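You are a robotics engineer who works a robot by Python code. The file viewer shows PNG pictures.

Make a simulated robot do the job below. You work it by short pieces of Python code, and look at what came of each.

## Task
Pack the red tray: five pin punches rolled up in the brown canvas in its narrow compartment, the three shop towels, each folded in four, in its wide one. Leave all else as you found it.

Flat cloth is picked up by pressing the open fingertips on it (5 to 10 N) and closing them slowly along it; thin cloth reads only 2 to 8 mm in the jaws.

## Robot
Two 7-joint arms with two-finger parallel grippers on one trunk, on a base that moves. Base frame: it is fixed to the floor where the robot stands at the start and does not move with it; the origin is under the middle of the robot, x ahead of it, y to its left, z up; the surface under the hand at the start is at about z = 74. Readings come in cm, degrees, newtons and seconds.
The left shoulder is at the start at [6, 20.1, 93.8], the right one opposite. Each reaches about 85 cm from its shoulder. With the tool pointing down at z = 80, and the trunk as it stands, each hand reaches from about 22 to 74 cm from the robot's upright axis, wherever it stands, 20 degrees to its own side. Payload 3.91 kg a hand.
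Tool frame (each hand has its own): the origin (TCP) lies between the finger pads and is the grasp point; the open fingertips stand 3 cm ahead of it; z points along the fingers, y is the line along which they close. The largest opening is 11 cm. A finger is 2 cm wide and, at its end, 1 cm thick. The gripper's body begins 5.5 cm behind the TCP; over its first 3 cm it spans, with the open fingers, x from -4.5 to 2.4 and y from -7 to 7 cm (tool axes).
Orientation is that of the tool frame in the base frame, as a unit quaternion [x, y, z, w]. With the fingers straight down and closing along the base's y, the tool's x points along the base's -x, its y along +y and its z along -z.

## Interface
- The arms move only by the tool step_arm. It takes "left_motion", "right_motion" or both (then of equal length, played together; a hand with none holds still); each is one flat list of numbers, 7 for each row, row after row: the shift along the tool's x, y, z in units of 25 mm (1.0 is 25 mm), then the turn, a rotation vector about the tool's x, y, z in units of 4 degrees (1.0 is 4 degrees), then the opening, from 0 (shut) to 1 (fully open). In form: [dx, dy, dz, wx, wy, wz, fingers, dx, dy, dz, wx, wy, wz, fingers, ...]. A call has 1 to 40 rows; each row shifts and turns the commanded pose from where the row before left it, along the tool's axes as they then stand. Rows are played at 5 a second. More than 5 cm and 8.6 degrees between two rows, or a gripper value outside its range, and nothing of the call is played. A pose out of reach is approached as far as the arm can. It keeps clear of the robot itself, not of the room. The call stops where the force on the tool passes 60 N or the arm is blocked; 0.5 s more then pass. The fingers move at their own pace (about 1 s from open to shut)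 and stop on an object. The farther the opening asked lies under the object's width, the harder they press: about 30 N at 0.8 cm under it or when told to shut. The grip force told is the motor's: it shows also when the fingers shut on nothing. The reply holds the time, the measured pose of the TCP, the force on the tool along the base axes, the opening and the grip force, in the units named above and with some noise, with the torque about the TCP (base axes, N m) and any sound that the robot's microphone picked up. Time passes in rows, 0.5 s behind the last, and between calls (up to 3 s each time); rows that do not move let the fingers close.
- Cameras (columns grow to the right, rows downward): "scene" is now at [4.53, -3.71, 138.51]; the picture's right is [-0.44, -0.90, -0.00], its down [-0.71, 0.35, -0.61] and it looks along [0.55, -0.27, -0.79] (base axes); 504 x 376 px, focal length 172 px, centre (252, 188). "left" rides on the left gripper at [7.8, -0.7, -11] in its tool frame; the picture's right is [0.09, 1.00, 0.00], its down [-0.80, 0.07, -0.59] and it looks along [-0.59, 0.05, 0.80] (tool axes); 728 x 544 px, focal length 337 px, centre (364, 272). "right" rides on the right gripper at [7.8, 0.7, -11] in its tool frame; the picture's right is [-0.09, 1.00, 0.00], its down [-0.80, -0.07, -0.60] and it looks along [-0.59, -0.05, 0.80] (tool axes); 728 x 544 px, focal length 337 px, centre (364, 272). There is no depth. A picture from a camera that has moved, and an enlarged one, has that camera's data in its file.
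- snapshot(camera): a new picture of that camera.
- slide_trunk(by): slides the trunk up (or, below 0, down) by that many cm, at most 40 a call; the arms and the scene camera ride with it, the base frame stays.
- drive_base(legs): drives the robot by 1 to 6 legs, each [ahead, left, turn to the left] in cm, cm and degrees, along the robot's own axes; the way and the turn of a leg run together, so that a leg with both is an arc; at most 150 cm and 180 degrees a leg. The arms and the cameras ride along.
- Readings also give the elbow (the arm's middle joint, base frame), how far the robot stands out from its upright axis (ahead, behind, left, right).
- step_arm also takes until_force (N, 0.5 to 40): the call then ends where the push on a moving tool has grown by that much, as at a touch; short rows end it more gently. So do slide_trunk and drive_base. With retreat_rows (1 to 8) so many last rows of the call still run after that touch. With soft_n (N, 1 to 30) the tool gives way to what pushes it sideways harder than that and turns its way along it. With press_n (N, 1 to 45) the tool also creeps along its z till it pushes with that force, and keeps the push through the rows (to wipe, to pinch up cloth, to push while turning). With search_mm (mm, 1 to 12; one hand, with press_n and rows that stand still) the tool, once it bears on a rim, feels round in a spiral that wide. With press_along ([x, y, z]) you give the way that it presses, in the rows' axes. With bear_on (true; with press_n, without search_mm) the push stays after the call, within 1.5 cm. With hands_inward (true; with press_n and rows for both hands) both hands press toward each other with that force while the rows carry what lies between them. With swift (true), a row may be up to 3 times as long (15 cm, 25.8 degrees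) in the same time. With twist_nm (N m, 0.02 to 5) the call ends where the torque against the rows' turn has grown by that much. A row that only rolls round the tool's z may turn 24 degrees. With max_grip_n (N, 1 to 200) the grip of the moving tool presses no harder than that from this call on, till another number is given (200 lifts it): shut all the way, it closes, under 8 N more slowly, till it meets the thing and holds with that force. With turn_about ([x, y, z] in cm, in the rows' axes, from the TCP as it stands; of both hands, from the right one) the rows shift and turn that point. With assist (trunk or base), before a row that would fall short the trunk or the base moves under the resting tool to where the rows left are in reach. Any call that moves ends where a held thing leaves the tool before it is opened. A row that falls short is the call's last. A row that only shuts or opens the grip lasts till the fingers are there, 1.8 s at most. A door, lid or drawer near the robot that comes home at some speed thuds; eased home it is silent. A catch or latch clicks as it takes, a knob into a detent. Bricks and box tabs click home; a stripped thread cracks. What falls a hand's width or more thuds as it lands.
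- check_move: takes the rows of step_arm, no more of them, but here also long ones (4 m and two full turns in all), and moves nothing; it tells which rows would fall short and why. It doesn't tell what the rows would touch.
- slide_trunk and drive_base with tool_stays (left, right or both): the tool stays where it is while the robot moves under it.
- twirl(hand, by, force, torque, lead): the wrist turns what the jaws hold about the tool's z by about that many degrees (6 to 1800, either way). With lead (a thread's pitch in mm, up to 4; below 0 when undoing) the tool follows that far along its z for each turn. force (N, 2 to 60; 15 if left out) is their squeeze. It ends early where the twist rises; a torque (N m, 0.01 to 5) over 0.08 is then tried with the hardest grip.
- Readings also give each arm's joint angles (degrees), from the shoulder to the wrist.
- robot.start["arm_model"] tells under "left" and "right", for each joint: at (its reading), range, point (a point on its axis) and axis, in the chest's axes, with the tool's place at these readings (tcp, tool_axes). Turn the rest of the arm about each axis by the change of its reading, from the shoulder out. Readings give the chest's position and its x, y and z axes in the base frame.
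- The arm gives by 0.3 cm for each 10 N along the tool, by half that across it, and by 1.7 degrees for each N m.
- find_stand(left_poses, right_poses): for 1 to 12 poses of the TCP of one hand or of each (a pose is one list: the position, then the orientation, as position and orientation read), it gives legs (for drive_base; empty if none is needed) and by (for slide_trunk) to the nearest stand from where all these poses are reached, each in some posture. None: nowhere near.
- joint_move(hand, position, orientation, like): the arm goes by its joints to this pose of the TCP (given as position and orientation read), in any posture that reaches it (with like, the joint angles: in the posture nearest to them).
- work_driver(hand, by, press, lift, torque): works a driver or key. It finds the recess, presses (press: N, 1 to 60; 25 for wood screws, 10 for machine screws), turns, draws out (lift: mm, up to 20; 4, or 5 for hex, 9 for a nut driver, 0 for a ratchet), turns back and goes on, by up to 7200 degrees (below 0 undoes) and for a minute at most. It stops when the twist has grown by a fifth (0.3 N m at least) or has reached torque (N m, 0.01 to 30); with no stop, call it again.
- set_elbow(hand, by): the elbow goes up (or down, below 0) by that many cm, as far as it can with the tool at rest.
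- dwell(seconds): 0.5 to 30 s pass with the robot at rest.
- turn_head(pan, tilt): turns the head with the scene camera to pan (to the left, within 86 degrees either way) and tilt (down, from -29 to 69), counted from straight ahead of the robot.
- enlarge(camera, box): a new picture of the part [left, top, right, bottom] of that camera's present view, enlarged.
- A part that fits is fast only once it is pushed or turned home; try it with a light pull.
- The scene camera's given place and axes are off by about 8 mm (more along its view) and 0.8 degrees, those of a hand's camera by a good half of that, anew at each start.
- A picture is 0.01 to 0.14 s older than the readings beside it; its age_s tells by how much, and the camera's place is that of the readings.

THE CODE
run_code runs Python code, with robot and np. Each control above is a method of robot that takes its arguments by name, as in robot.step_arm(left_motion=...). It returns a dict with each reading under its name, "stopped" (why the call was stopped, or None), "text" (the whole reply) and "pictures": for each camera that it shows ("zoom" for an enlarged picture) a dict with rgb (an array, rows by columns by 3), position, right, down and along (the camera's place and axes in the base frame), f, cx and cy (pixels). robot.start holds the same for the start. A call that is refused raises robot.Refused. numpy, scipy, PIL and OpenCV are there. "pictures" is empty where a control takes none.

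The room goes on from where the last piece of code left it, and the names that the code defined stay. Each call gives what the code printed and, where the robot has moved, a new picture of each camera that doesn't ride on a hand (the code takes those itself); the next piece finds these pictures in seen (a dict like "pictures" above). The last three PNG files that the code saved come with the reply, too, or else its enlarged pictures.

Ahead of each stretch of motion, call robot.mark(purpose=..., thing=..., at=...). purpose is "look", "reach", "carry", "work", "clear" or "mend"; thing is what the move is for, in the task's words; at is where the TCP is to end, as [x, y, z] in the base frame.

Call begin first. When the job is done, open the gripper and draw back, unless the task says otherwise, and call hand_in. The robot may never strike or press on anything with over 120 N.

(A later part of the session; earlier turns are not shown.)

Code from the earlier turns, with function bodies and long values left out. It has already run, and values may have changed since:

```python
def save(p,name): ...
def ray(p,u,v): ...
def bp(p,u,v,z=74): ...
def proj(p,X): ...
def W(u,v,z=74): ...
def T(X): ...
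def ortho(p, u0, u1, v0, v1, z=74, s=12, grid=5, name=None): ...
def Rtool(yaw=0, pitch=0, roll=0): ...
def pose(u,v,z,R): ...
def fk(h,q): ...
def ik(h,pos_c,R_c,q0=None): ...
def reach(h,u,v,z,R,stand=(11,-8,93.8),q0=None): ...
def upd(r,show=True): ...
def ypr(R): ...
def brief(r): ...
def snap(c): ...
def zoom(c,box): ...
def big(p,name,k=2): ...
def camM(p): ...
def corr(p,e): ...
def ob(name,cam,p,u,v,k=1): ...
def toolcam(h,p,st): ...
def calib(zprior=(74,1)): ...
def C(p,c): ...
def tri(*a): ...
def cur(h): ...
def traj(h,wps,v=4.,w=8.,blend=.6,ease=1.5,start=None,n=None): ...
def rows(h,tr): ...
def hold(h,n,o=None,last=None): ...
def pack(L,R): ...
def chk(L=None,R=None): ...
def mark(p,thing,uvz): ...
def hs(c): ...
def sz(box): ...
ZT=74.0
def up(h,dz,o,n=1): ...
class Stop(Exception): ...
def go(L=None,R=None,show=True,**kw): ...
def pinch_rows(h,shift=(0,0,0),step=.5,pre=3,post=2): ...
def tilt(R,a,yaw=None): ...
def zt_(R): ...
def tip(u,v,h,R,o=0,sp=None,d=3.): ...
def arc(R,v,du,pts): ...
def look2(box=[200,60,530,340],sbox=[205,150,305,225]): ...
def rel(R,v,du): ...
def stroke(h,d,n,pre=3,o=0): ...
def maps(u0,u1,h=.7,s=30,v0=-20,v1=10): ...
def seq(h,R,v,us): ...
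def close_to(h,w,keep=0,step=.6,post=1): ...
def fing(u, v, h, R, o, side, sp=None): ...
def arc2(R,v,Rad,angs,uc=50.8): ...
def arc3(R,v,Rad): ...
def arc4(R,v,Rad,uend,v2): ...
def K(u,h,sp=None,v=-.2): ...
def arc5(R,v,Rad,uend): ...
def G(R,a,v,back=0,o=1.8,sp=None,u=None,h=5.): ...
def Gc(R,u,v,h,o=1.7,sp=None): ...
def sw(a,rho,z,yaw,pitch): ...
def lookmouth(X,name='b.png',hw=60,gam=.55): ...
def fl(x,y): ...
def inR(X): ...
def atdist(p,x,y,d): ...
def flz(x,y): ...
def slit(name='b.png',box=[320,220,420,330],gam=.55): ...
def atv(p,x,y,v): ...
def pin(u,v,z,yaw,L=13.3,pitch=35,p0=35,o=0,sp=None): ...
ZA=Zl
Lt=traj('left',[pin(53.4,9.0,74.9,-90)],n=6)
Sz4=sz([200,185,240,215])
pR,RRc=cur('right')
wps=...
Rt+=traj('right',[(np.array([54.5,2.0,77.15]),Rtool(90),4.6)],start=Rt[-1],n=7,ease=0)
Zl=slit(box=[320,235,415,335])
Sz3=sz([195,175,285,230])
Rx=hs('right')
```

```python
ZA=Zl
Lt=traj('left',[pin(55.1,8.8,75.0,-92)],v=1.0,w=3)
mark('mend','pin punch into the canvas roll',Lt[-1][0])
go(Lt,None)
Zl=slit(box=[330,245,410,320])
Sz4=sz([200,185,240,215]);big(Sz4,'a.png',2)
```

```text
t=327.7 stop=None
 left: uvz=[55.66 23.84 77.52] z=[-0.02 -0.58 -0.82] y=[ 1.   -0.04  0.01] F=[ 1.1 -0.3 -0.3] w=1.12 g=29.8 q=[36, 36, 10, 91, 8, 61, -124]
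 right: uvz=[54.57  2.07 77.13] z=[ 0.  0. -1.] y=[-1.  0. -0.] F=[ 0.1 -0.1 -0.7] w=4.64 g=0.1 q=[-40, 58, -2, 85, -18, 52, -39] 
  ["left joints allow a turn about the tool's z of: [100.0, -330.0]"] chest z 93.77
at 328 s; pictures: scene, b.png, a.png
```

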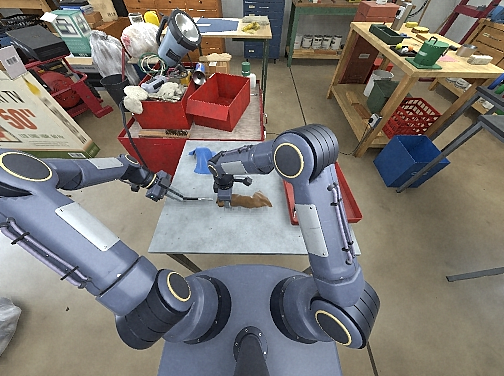

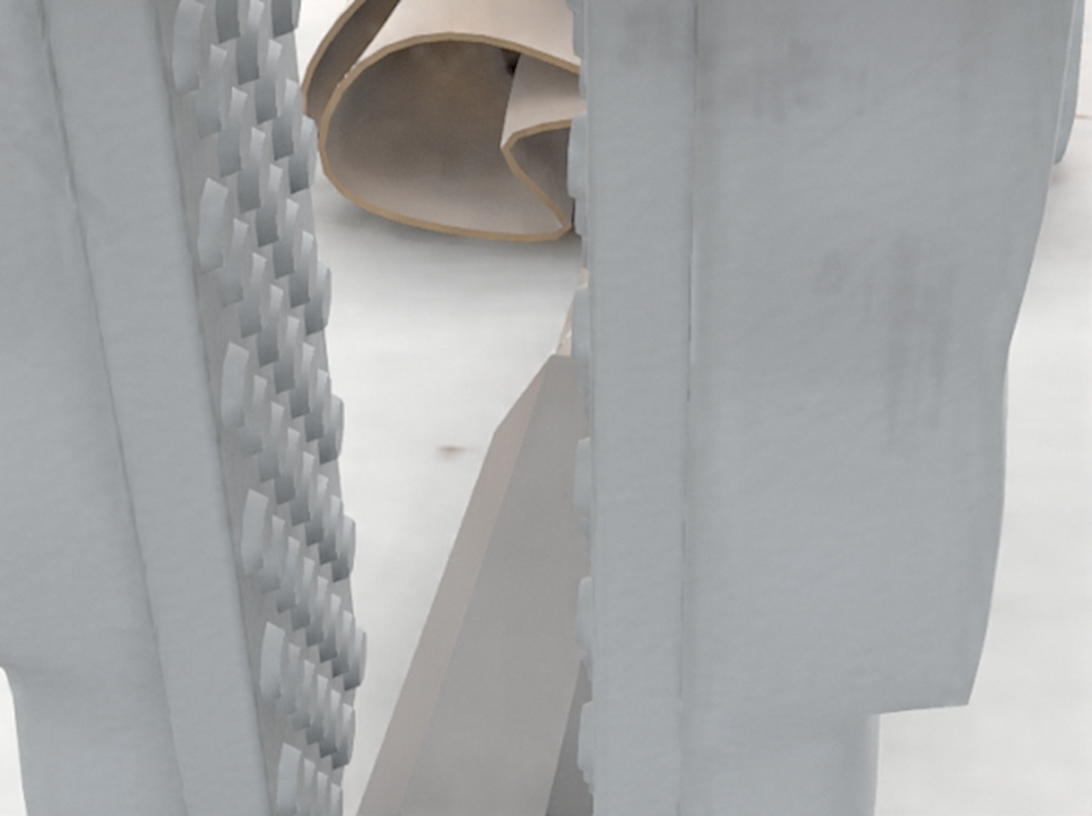

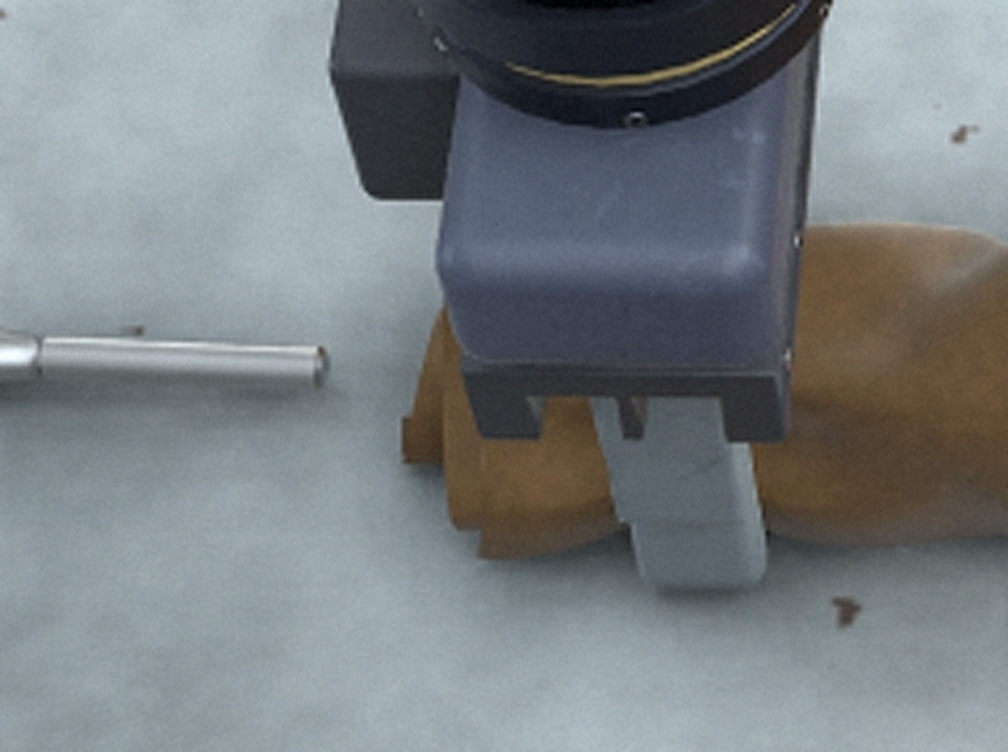

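```python
print('curl N',tri((ZA,*fl(368,188)),(Zl,*fl(504,148))))
print('Z fold',tri((ZA,*fl(418,250)),(Zl,*fl(567,230))))
for nm,xy,v in [('centre',(420,130),6.7),('top',(440,36),6.7),('wall',(322,140),6.7),('floor',(420,225),6.7),('dark',(512,65),3.5),('dark',(512,65),2),('curl ridge',(522,55),3.5),('curl ridge',(510,105),5.2)]:
    print(nm,atv(Zl,*fl(*xy),v))
Rx=hs('right');ortho(Rx,48,60,-8,6,z=ZT+2.5,s=50,grid=1,name='a.png')
```

```text
curl N (array([56.62,  5.75, 74.78]), np.float64(0.01))
Z fold (array([56.05,  5.4 , 73.99]), np.float64(0.01))
centre [57.28  6.7  75.12]
top [57.13  6.7  75.93]
wall [58.11  6.7  75.  ]
floor [57.26  6.7  74.3 ]
dark [56.69  3.5  75.08]
dark [56.78  2.   74.78]
curl ridge [56.6   3.5  75.17]
curl ridge [56.61  5.2  75.06]
at 328 s; pictures: a.png
```

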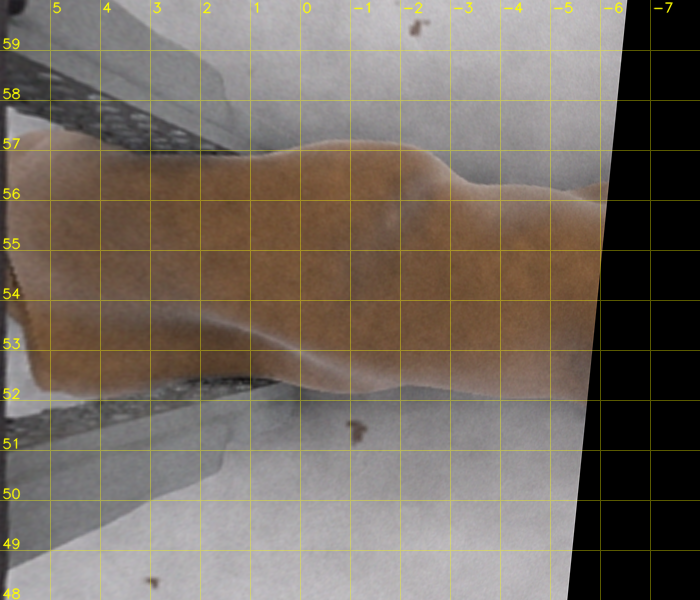

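```python
Lt=traj('left',[pin(57.4,8.0,75.2,-97),pin(57.25,6.3,75.2,-98),pin(57.05,5.3,75.35,-99),pin(56.5,4.4,75.8,-99),pin(56.0,3.4,76.0,-99),pin(55.65,1.8,76.0,-99),pin(55.4,0.3,76.0,-98)],v=.7,w=3,blend=.35)
mark('mend','pin punch into the canvas roll',Lt[-1][0])
go(Lt,None)
Zl=slit(box=[300,215,435,335])
Sz3=sz([195,175,285,230]);big(Sz3,'a.png',2)
Rx=hs('right');big(Rx,'z.png',1.2)
```

```text
t=332.0 stop=None
 left: uvz=[57.42 15.16 78.46] z=[-0.09 -0.56 -0.82] y=[ 0.99 -0.14 -0.01] F=[0.9 0.4 0.1] w=1.12 g=30.1 q=[25, 38, 11, 94, 6, 58, -116]
 right: uvz=[54.56  2.07 77.13] z=[ 0.  0. -1.] y=[-1.  0. -0.] F=[ 0.3  0.  -0.7] w=4.64 g=0.0 q=[-40, 58, -2, 85, -18, 52, -39] 
  ["left joints allow a turn about the tool's z of: [110.0, -330.0]"] chest z 93.79
at 332 s; pictures: scene, b.png, a.png, z.png
```

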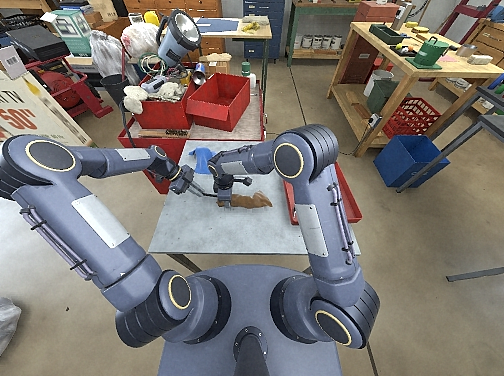

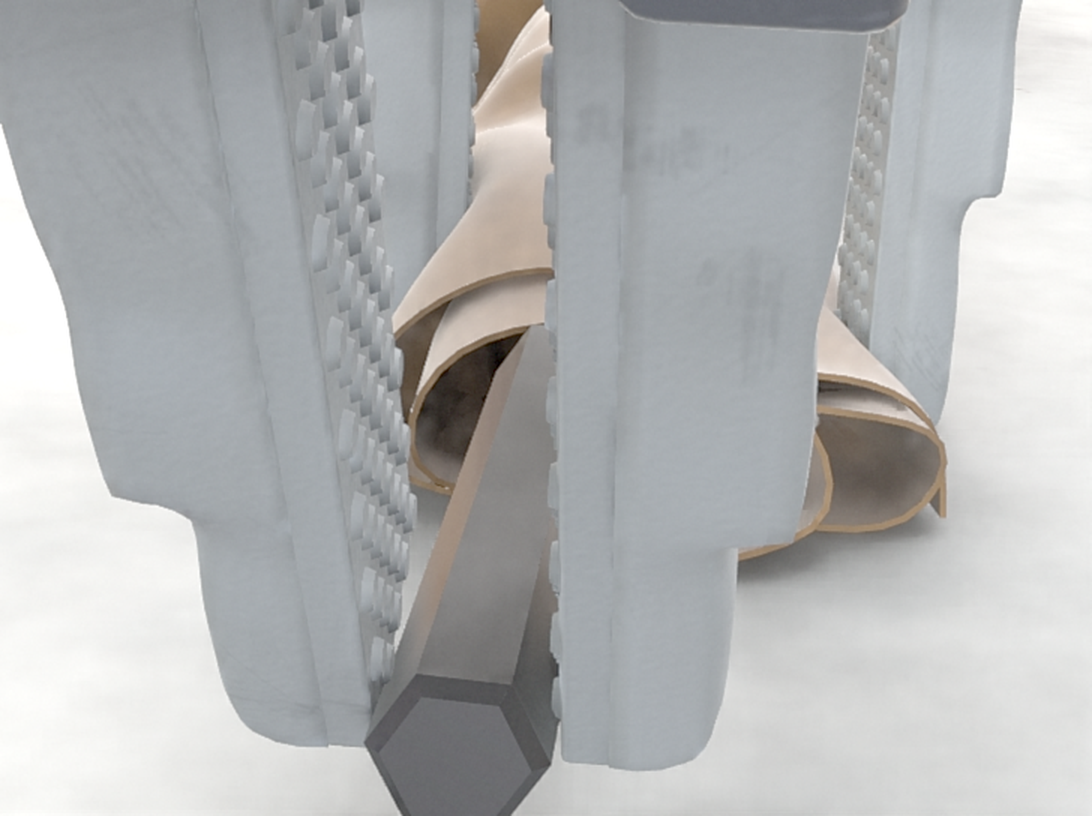

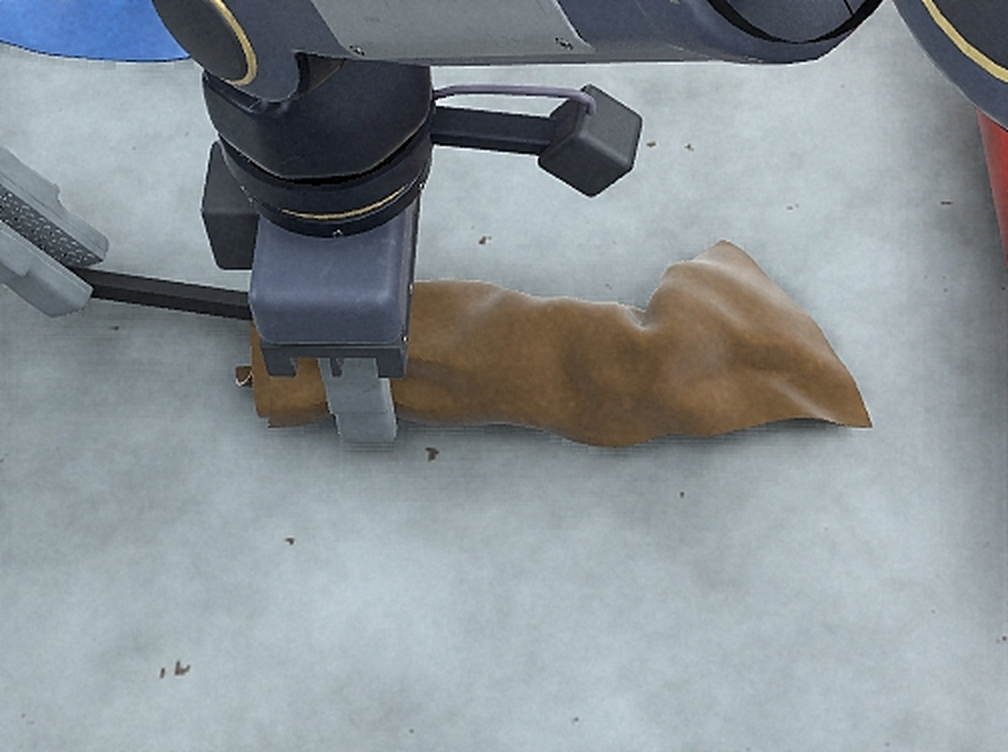

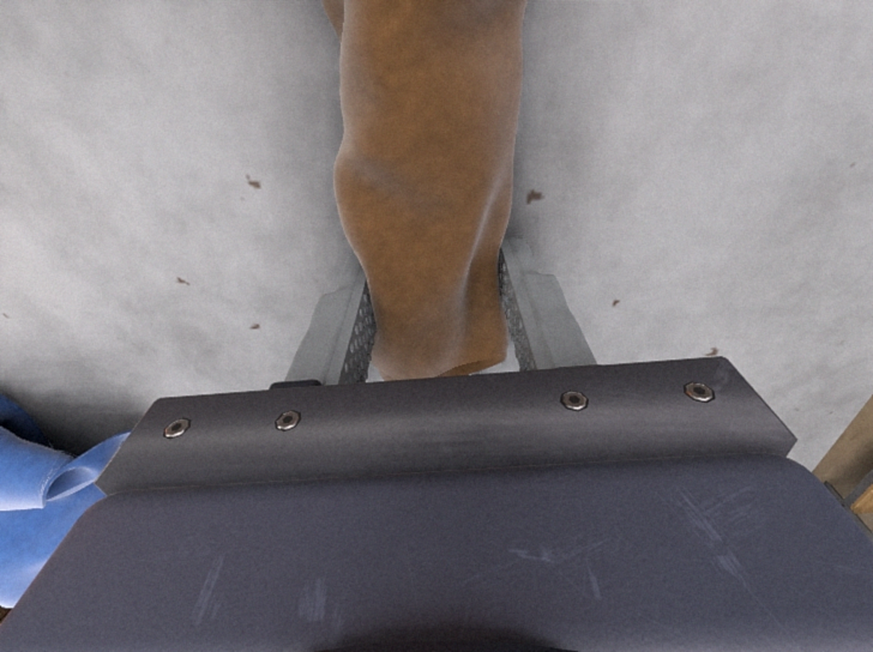

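```python
Lt=traj('left',[pin(55.0,-2.5,76.05,-98),pin(54.7,-4.8,76.1,-97)],v=.9,w=3,blend=.35)
chk(Lt,None)
mark('mend','pin punch into the canvas roll',Lt[-1][0])
go(Lt,None)
Zl=slit(box=[280,195,455,335])
Sz3=sz([195,175,285,230]);big(Sz3,'a.png',2)
Rx=hs('right');big(Rx,'z.png',1.2)
```

```text
8 rows: every row is in reach
t=334.0 stop=None
 left: uvz=[56.59 10.06 78.64] z=[-0.07 -0.57 -0.82] y=[ 0.99 -0.12  0.  ] F=[ 0.7  0.9 -0.3] w=1.12 g=30.0 q=[20, 37, 13, 99, 8, 51, -112]
 right: uvz=[54.56  2.07 77.13] z=[ 0.  0. -1.] y=[-1.  0. -0.] F=[ 0.1  0.2 -0.8] w=4.64 g=0.4 q=[-40, 58, -2, 85, -18, 52, -39] 
  ["left joints allow a turn about the tool's z of: [110.0, -320.0]"] chest z 93.79
at 334 s; pictures: scene, b.png, a.png, z.png
```

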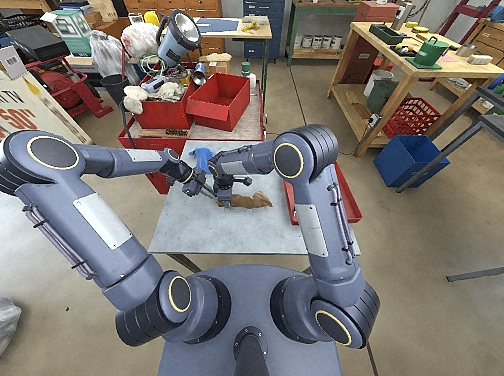

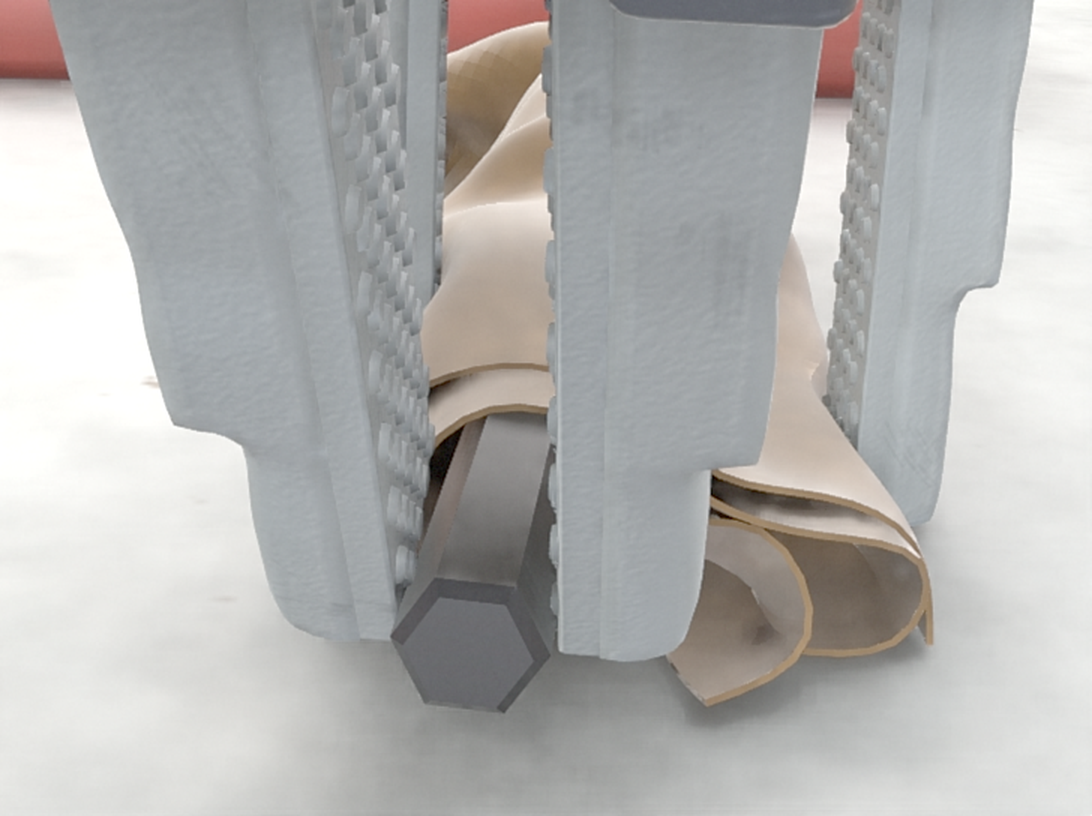

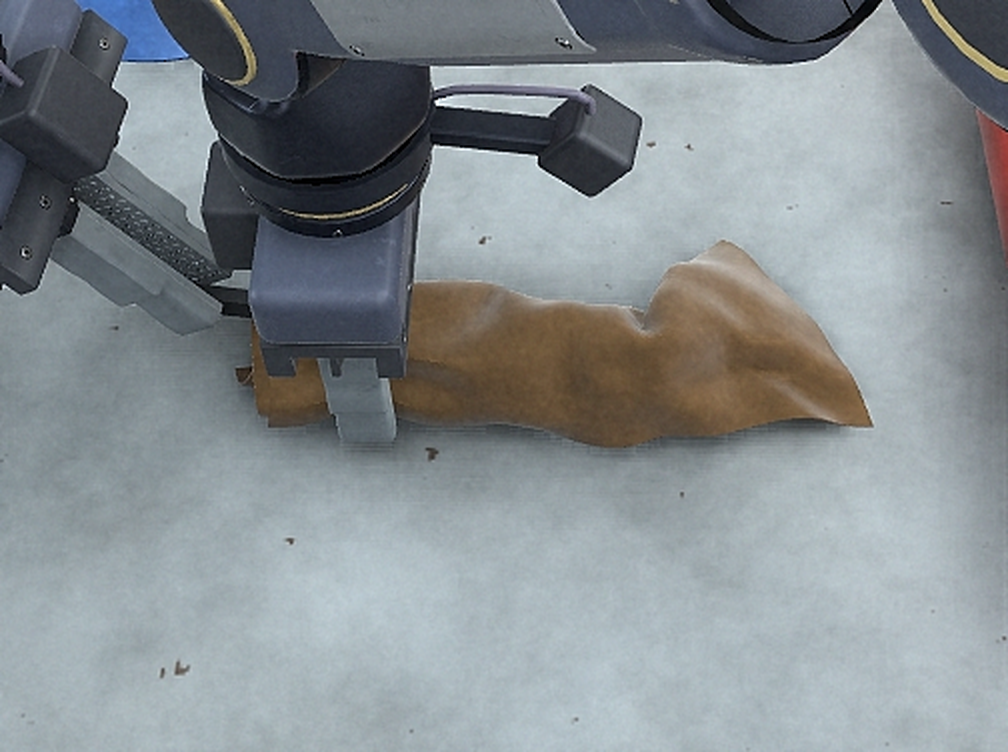

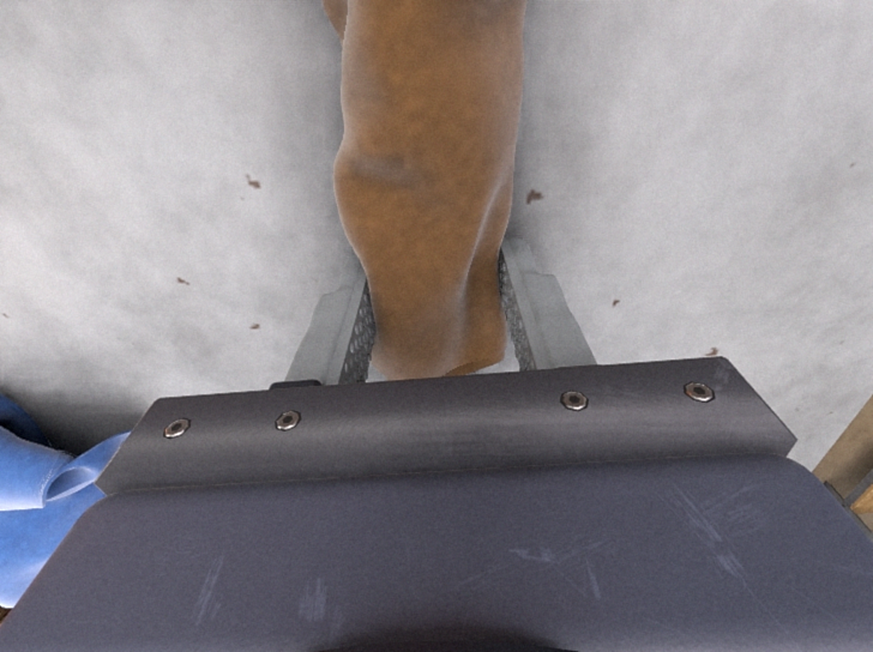

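```python
w=pin(54.6,-6.1,75.85,-96)
Lt=traj('left',[w],v=.7)
Lt+=traj('left',[(w[0],w[1],1.6),(w[0]+[0,.2,0],w[1],2.6)],start=Lt[-1],n=4,ease=0)
n1=len(Lt)
Lt+=traj('left',[(w[0]+[.2,3,.6],w[1],3.5),tip(56.5,13.5,3.0,Rtool(-92,42),8)],start=Lt[-1],v=1.5)
pR,RRc=cur('right')
Rt=hold('right',n1)+traj('right',[(pR+[0,0,.2],RRc,6.2),(pR+[.2,-.6,5],RRc,6.5,2.2),(np.array([56,-8,84.5]),Rtool(80),5)],v=2.8)
chk(Lt,Rt)
mark('mend','canvas roll',Rt[-1][0])
go(Lt,Rt)
Zl=slit(box=[280,175,455,305])
Sz3=sz([195,175,285,230]);big(Sz3,'a.png',2)
Rx=hs('right');big(Rx,'z.png',1.2)
```

```text
16 rows: every row is in reach
t=338.6 stop=None
 left: uvz=[56.57 15.59 79.25] z=[-0.02 -0.67 -0.74] y=[ 1.   -0.04  0.  ] F=[1.1 0.2 0.7] w=8.0 g=0.0 q=[32, 37, 15, 96, 14, 58, -120]
 right: uvz=[56.   -8.13 84.45] z=[-0.  0. -1.] y=[-0.98  0.18  0.  ] F=[ 0.5  0.1 -0.8] w=5.12 g=0.0 q=[-34, 42, -6, 92, -16, 57, -41] 
  ["left joints allow a turn about the tool's z of: [110.0, -330.0]", "right joints allow a turn about the tool's z of: [270.0, -160.0]"] chest z 93.82
at 339 s; pictures: scene, b.png, a.png, z.png
```

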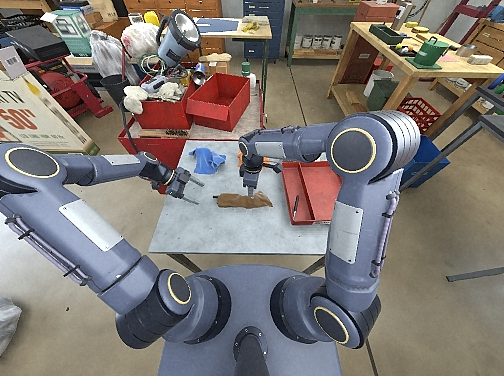

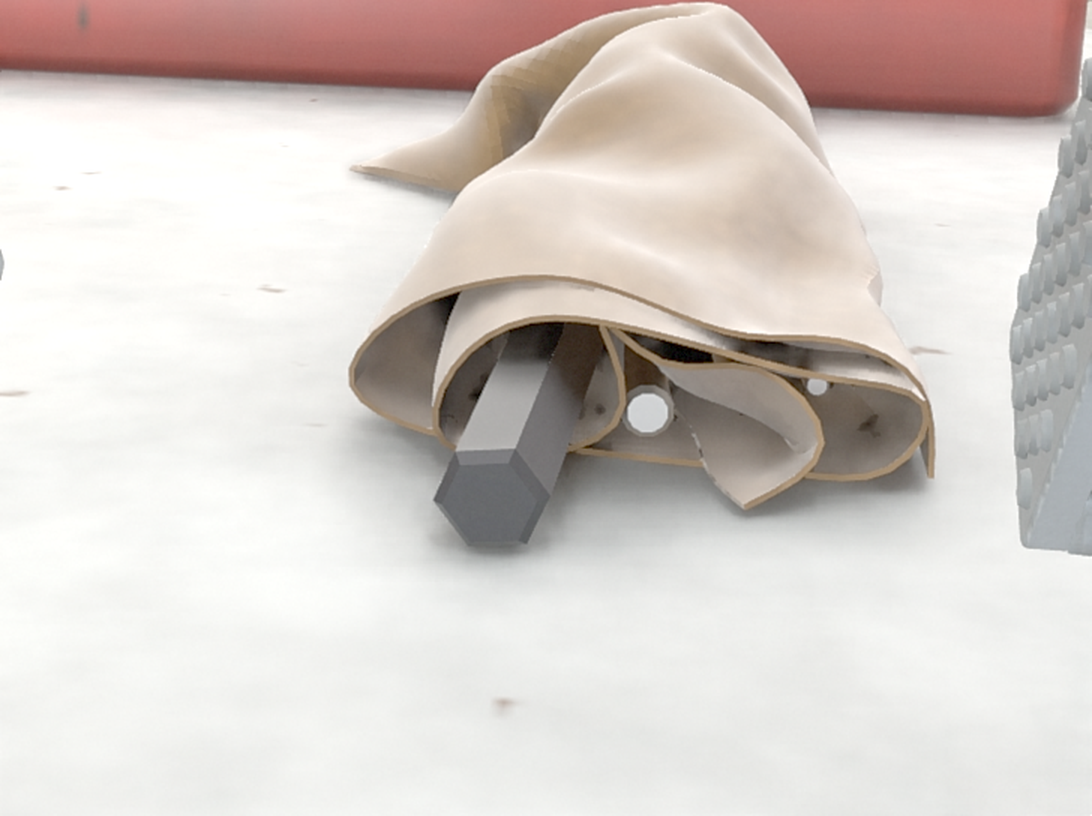

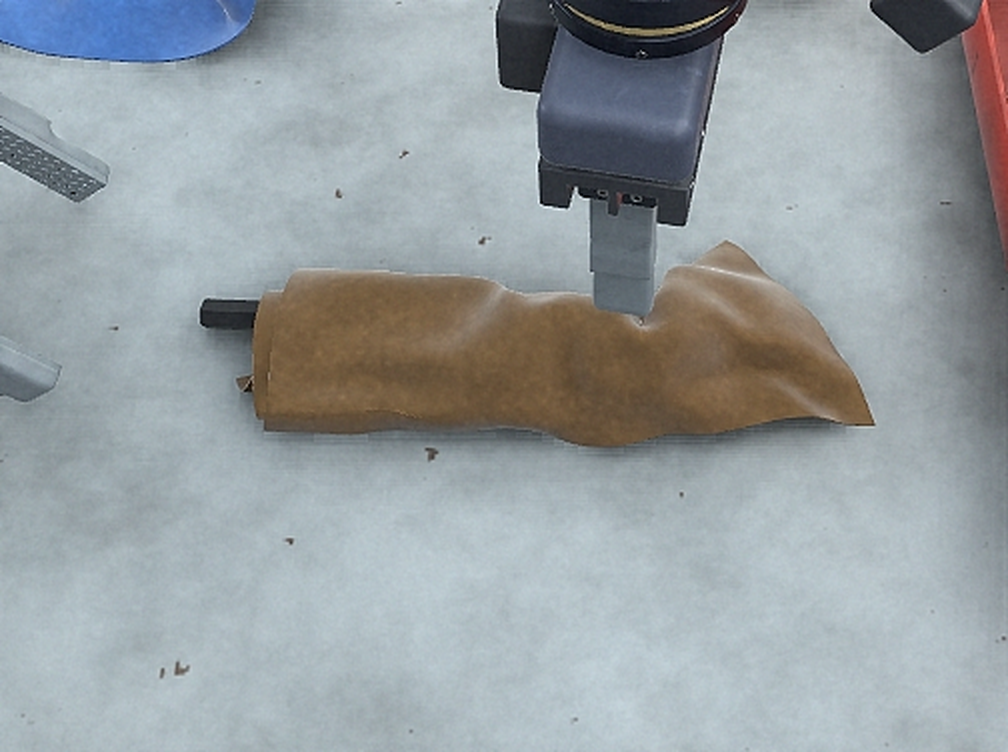

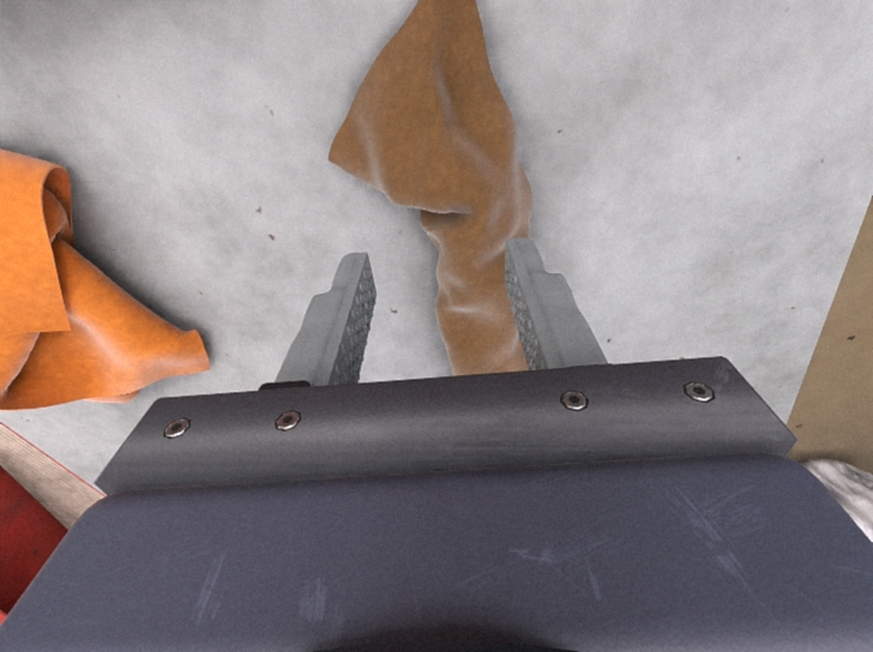

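```python
ortho(Rx,46,64,-22,0,z=ZT+.3,s=40,grid=2,name='a.png')
print(T(bp(Rx,329/1.2,160/1.2,74.2)),tri((Zl,*fl(351,168)),(Rx,329/1.2,160/1.2)))
print('P1 butt',tri((Zl,*fl(492,503)),(Sz3,201/2,313/2)))
for nm,xy,v in [('pin6',(648,410),5.5),('pin3',(817,386),3),('curl',(755,415),6.5),('F void',(870,430),6),('lip',(570,318),6.5),('curl top',(740,368),6.7),('curl corner',(745,508),7.3),('curl F',(822,440),7)]:
    print(nm,atv(Zl,*fl(*xy),v))
Zm=Zl
```

```text
[ 60.61719015 -11.59807669  74.2       ] (array([ 60.77, -11.57,  74.12]), np.float64(0.12))
P1 butt (array([56.7 ,  9.09, 74.68]), np.float64(0.08))
pin6 [55.17  5.5  74.71]
pin3 [52.94  3.   74.4 ]
curl [53.99  6.5  75.02]
F void [52.62  6.   74.77]
lip [56.12  6.5  76.03]
curl top [54.21  6.7  75.62]
curl corner [54.09  7.3  74.2 ]
curl F [53.27  7.   74.93]
at 339 s; pictures: a.png
```

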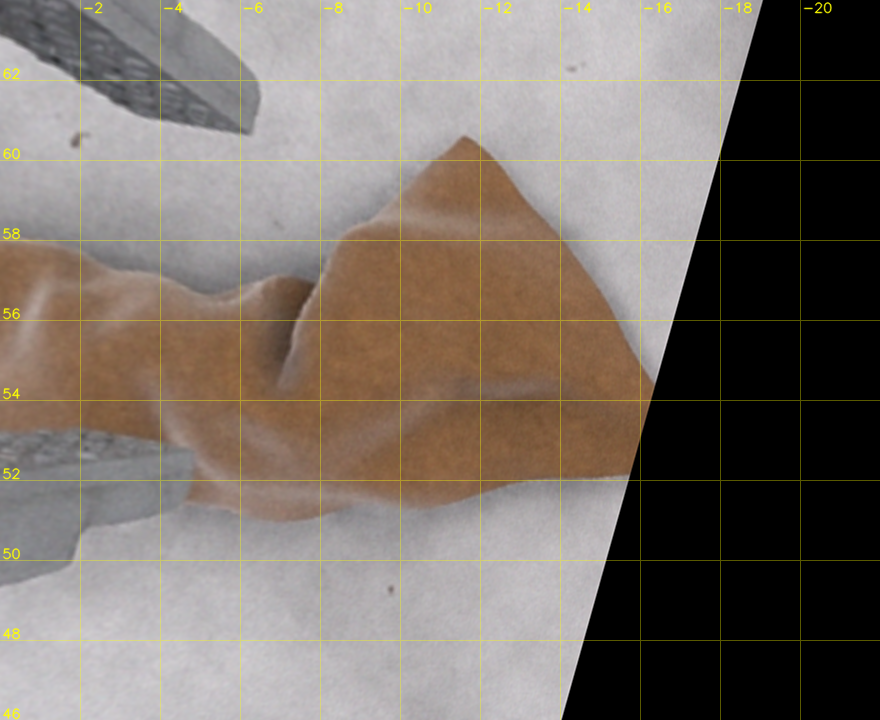

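```python
R5=Rtool(60)
Rt=traj('right',[(np.array([59.2,-11.6,80.]),R5,0,2.2),(np.array([59.3,-11.8,77.2]),R5,0,1.2)],v=2.2)
mark('mend','canvas roll',Rt[-1][0])
go(None,Rt,until_force=5)
pR,RRc=cur('right')
Rt=hold('right',2)+traj('right',[(np.array([58.2,-14.2,pR[2]]),Rtool(45),0),(np.array([56.8,-16.6,pR[2]]),Rtool(30),0)],v=1.0,w=5)
go(None,Rt,press_n=4)
Sz3=sz([195,175,295,230]);big(Sz3,'a.png',2)
Zl=slit(box=[280,175,455,305])
```

```text
t=342.7 stop=None
 left: uvz=[56.57 15.59 79.25] z=[-0.02 -0.67 -0.74] y=[ 1.   -0.04  0.  ] F=[1.  0.1 0.6] w=8.0 g=0.0 q=[32, 37, 15, 96, 14, 58, -120]
 right: uvz=[ 59.34 -11.72  77.24] z=[-0.01  0.   -1.  ] y=[-0.87  0.5   0.01] F=[ 0.2 -0.   0.4] w=0.0 g=0.1 q=[-29, 50, -12, 91, -13, 48, -30] 
  ["right joints allow a turn about the tool's z of: [250.0, -170.0]"] chest z 93.82
t=345.1 stop=None
 left: uvz=[56.57 15.57 79.23] z=[-0.02 -0.67 -0.74] y=[ 1.   -0.04  0.  ] F=[1.2 0.4 0.7] w=8.0 g=0.0 q=[32, 37, 15, 96, 14, 58, -120]
 right: uvz=[ 56.8  -16.52  77.19] z=[ 0.  0. -1.] y=[-0.5   0.87  0.  ] F=[1.1 1.7 3.2] w=0.0 g=0.3 q=[-32, 44, -21, 101, -7, 42, -8] 
  ["right joints allow a turn about the tool's z of: [230.0, -200.0]"] chest z 93.82
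at 345 s; pictures: scene, a.png, b.png
```

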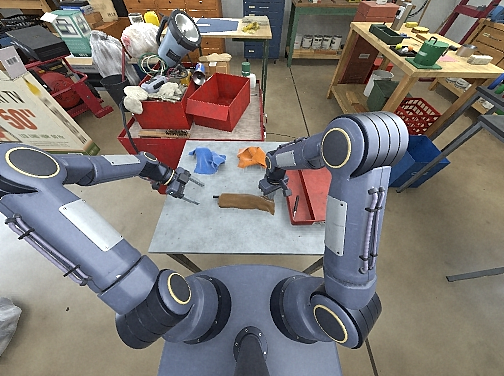

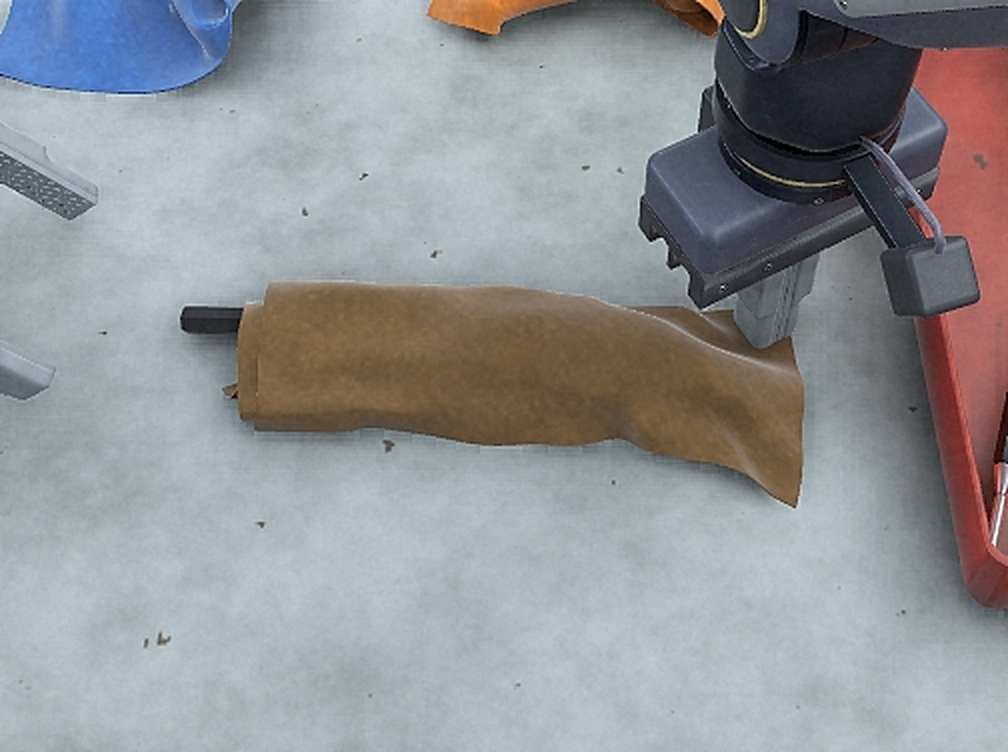

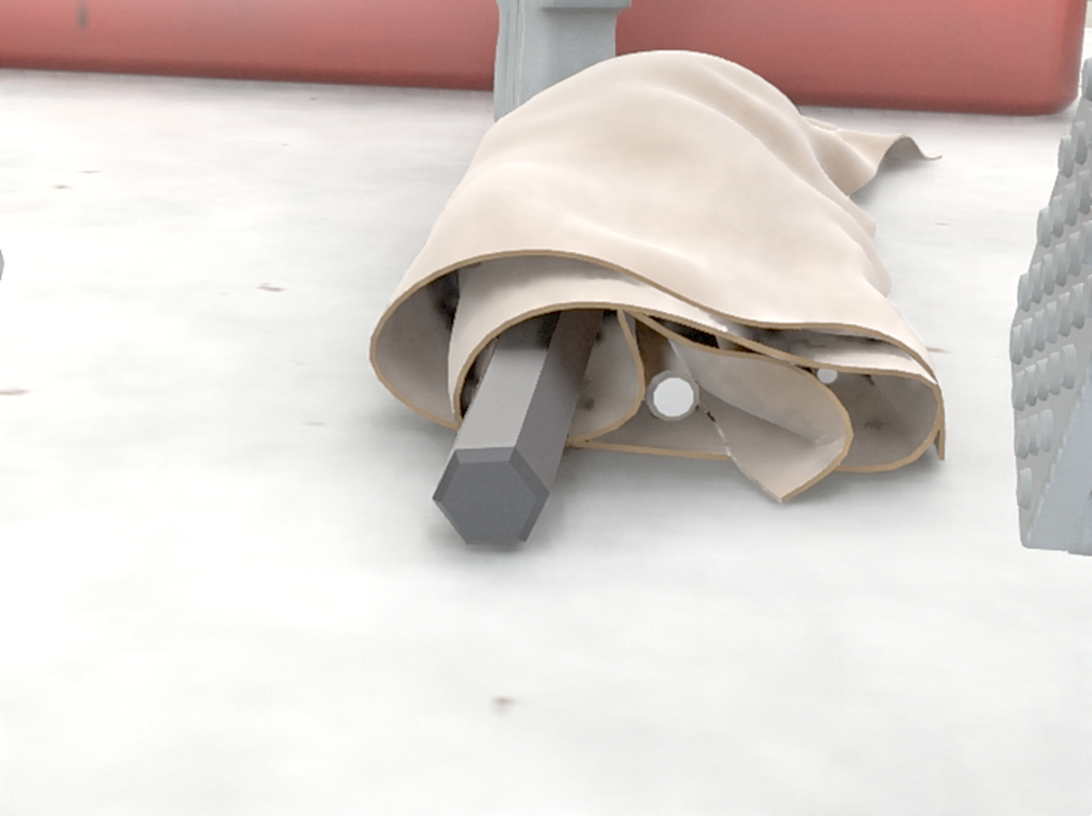

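```python
pR,RRc=cur('right')
Rt=traj('right',[(pR+[0,0,2.5],RRc,0,1.8),(np.array([58,-19.5,83.]),Rtool(15),2),(np.array([59,-23.1,82.6]),Rtool(3),3.4)],v=2.2)
mark('mend','red tray',Rt[-1][0])
go(None,Rt)
Rx=hs('right');ortho(Rx,44,66,-36,-14,z=78,s=36,grid=1,name='a.png')
ortho(Rx,44,66,-36,-14,z=74.7,s=36,grid=1,name='b.png')
ortho(sz([255,150,375,235]),40,80,-52,-14,z=78,s=22,grid=2,name='z.png')
```

```text
t=347.2 stop=None
 left: uvz=[56.57 15.54 79.25] z=[-0.02 -0.67 -0.74] y=[ 1.   -0.04  0.  ] F=[ 1.  -0.   0.6] w=8.0 g=0.1 q=[32, 37, 15, 96, 14, 58, -120]
 right: uvz=[ 59.01 -23.21  82.43] z=[-0.01 -0.   -1.  ] y=[-0.05  1.   -0.  ] F=[ 0.1  0.3 -1. ] w=3.48 g=0.1 q=[-30, 38, -29, 97, -3, 52, 6] 
  ["right joints allow a turn about the tool's z of: [210.0, -210.0]"] chest z 93.82
at 347 s; pictures: scene, a.png, b.png, z.png
```

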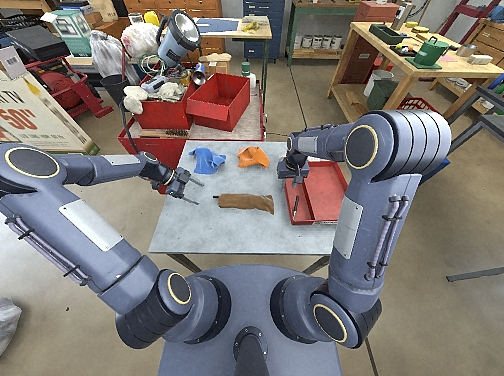

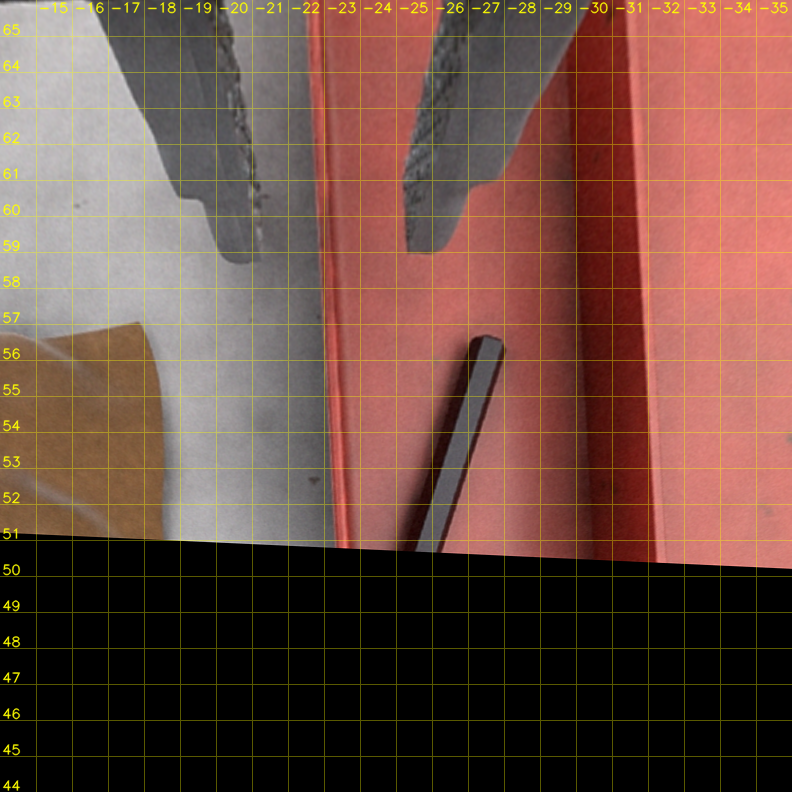

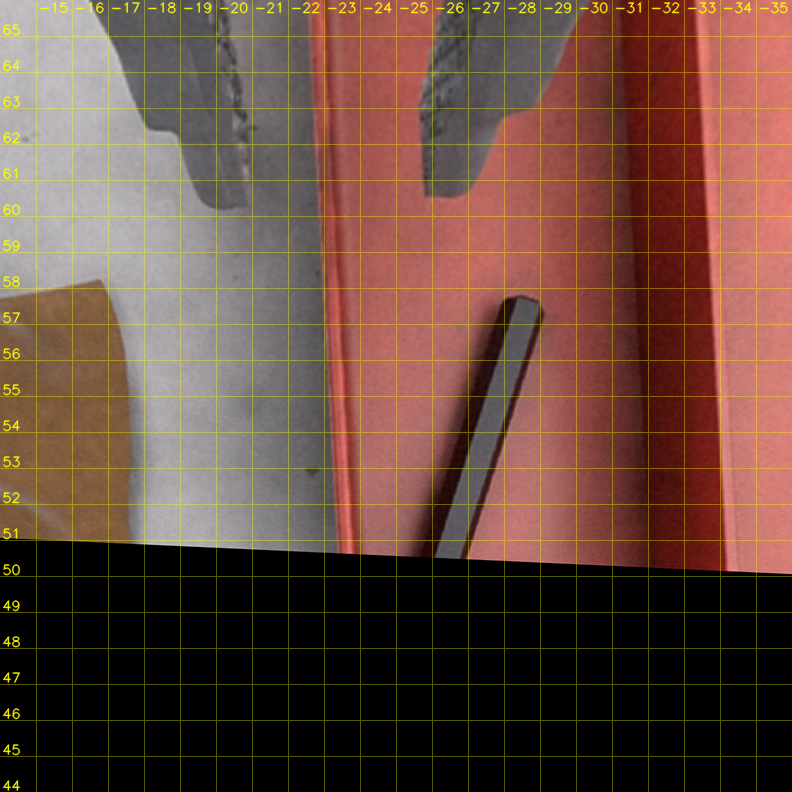

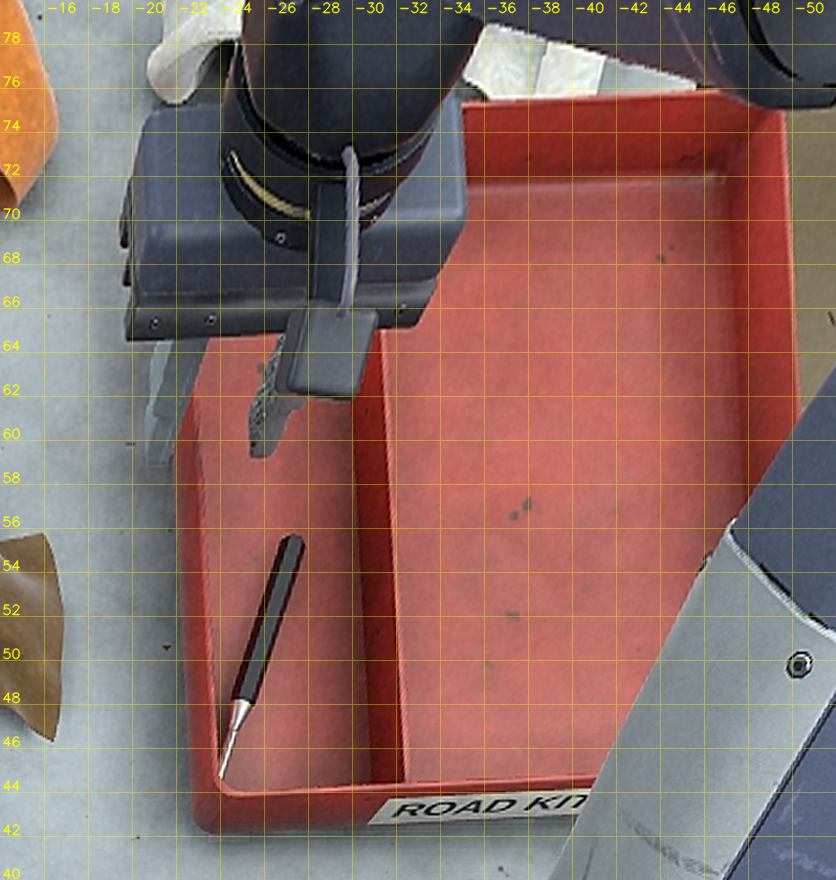

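```python
p0=np.array([59,-23.15,79.2]);R0=Rtool(3)
Rt=traj('right',[(p0,R0,2.2)],v=1.6)
Rt+=traj('right',[(p0,R0,0)],start=Rt[-1],n=4,ease=0)+[(p0,R0,0)]*3
mark('mend','red tray',p0)
go(None,Rt,max_grip_n=15)
p1=p0+[.9,2.3,0]
Rt=traj('right',[(p1,Rtool(.1),0)],v=.7)
Rt+=[(p1,Rtool(.1),1.2),(p1,Rtool(.1),2.4),(p1,Rtool(.1),2.4)]
mark('mend','red tray',p1)
go(None,Rt)
Rx=hs('right');ortho(Rx,44,66,-36,-14,z=74.75,s=36,grid=1,name='b.png')
ortho(sz([255,150,375,235]),40,80,-52,-14,z=78,s=22,grid=2,name='z.png')
```

```text
t=350.8 stop=None
 left: uvz=[56.57 15.57 79.24] z=[-0.02 -0.67 -0.74] y=[ 1.   -0.04  0.  ] F=[1.  0.1 0.8] w=8.0 g=0.1 q=[32, 37, 15, 96, 14, 58, -120]
 right: uvz=[ 58.94 -23.14  79.24] z=[ 0. -0. -1.] y=[-0.05  1.   -0.  ] F=[0.9 1.5 1.2] w=0.28 g=16.0 q=[-29, 41, -28, 98, -3, 46, 6] 
  ["right joints allow a turn about the tool's z of: [210.0, -210.0]"] chest z 93.82
t=353.1 stop=None
 left: uvz=[56.58 15.56 79.24] z=[-0.02 -0.67 -0.74] y=[ 1.   -0.04  0.  ] F=[0.9 0.  0.8] w=8.0 g=0.0 q=[32, 37, 15, 96, 14, 58, -120]
 right: uvz=[ 59.93 -20.85  79.15] z=[-0. -0. -1.] y=[-0.  1. -0.] F=[ 0.4 -0.1 -1.1] w=2.36 g=0.0 q=[-30, 44, -28, 95, -1, 48, 10] 
  ["right joints allow a turn about the tool's z of: [210.0, -220.0]"] chest z 93.82
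at 353 s; pictures: scene, b.png, z.png
```

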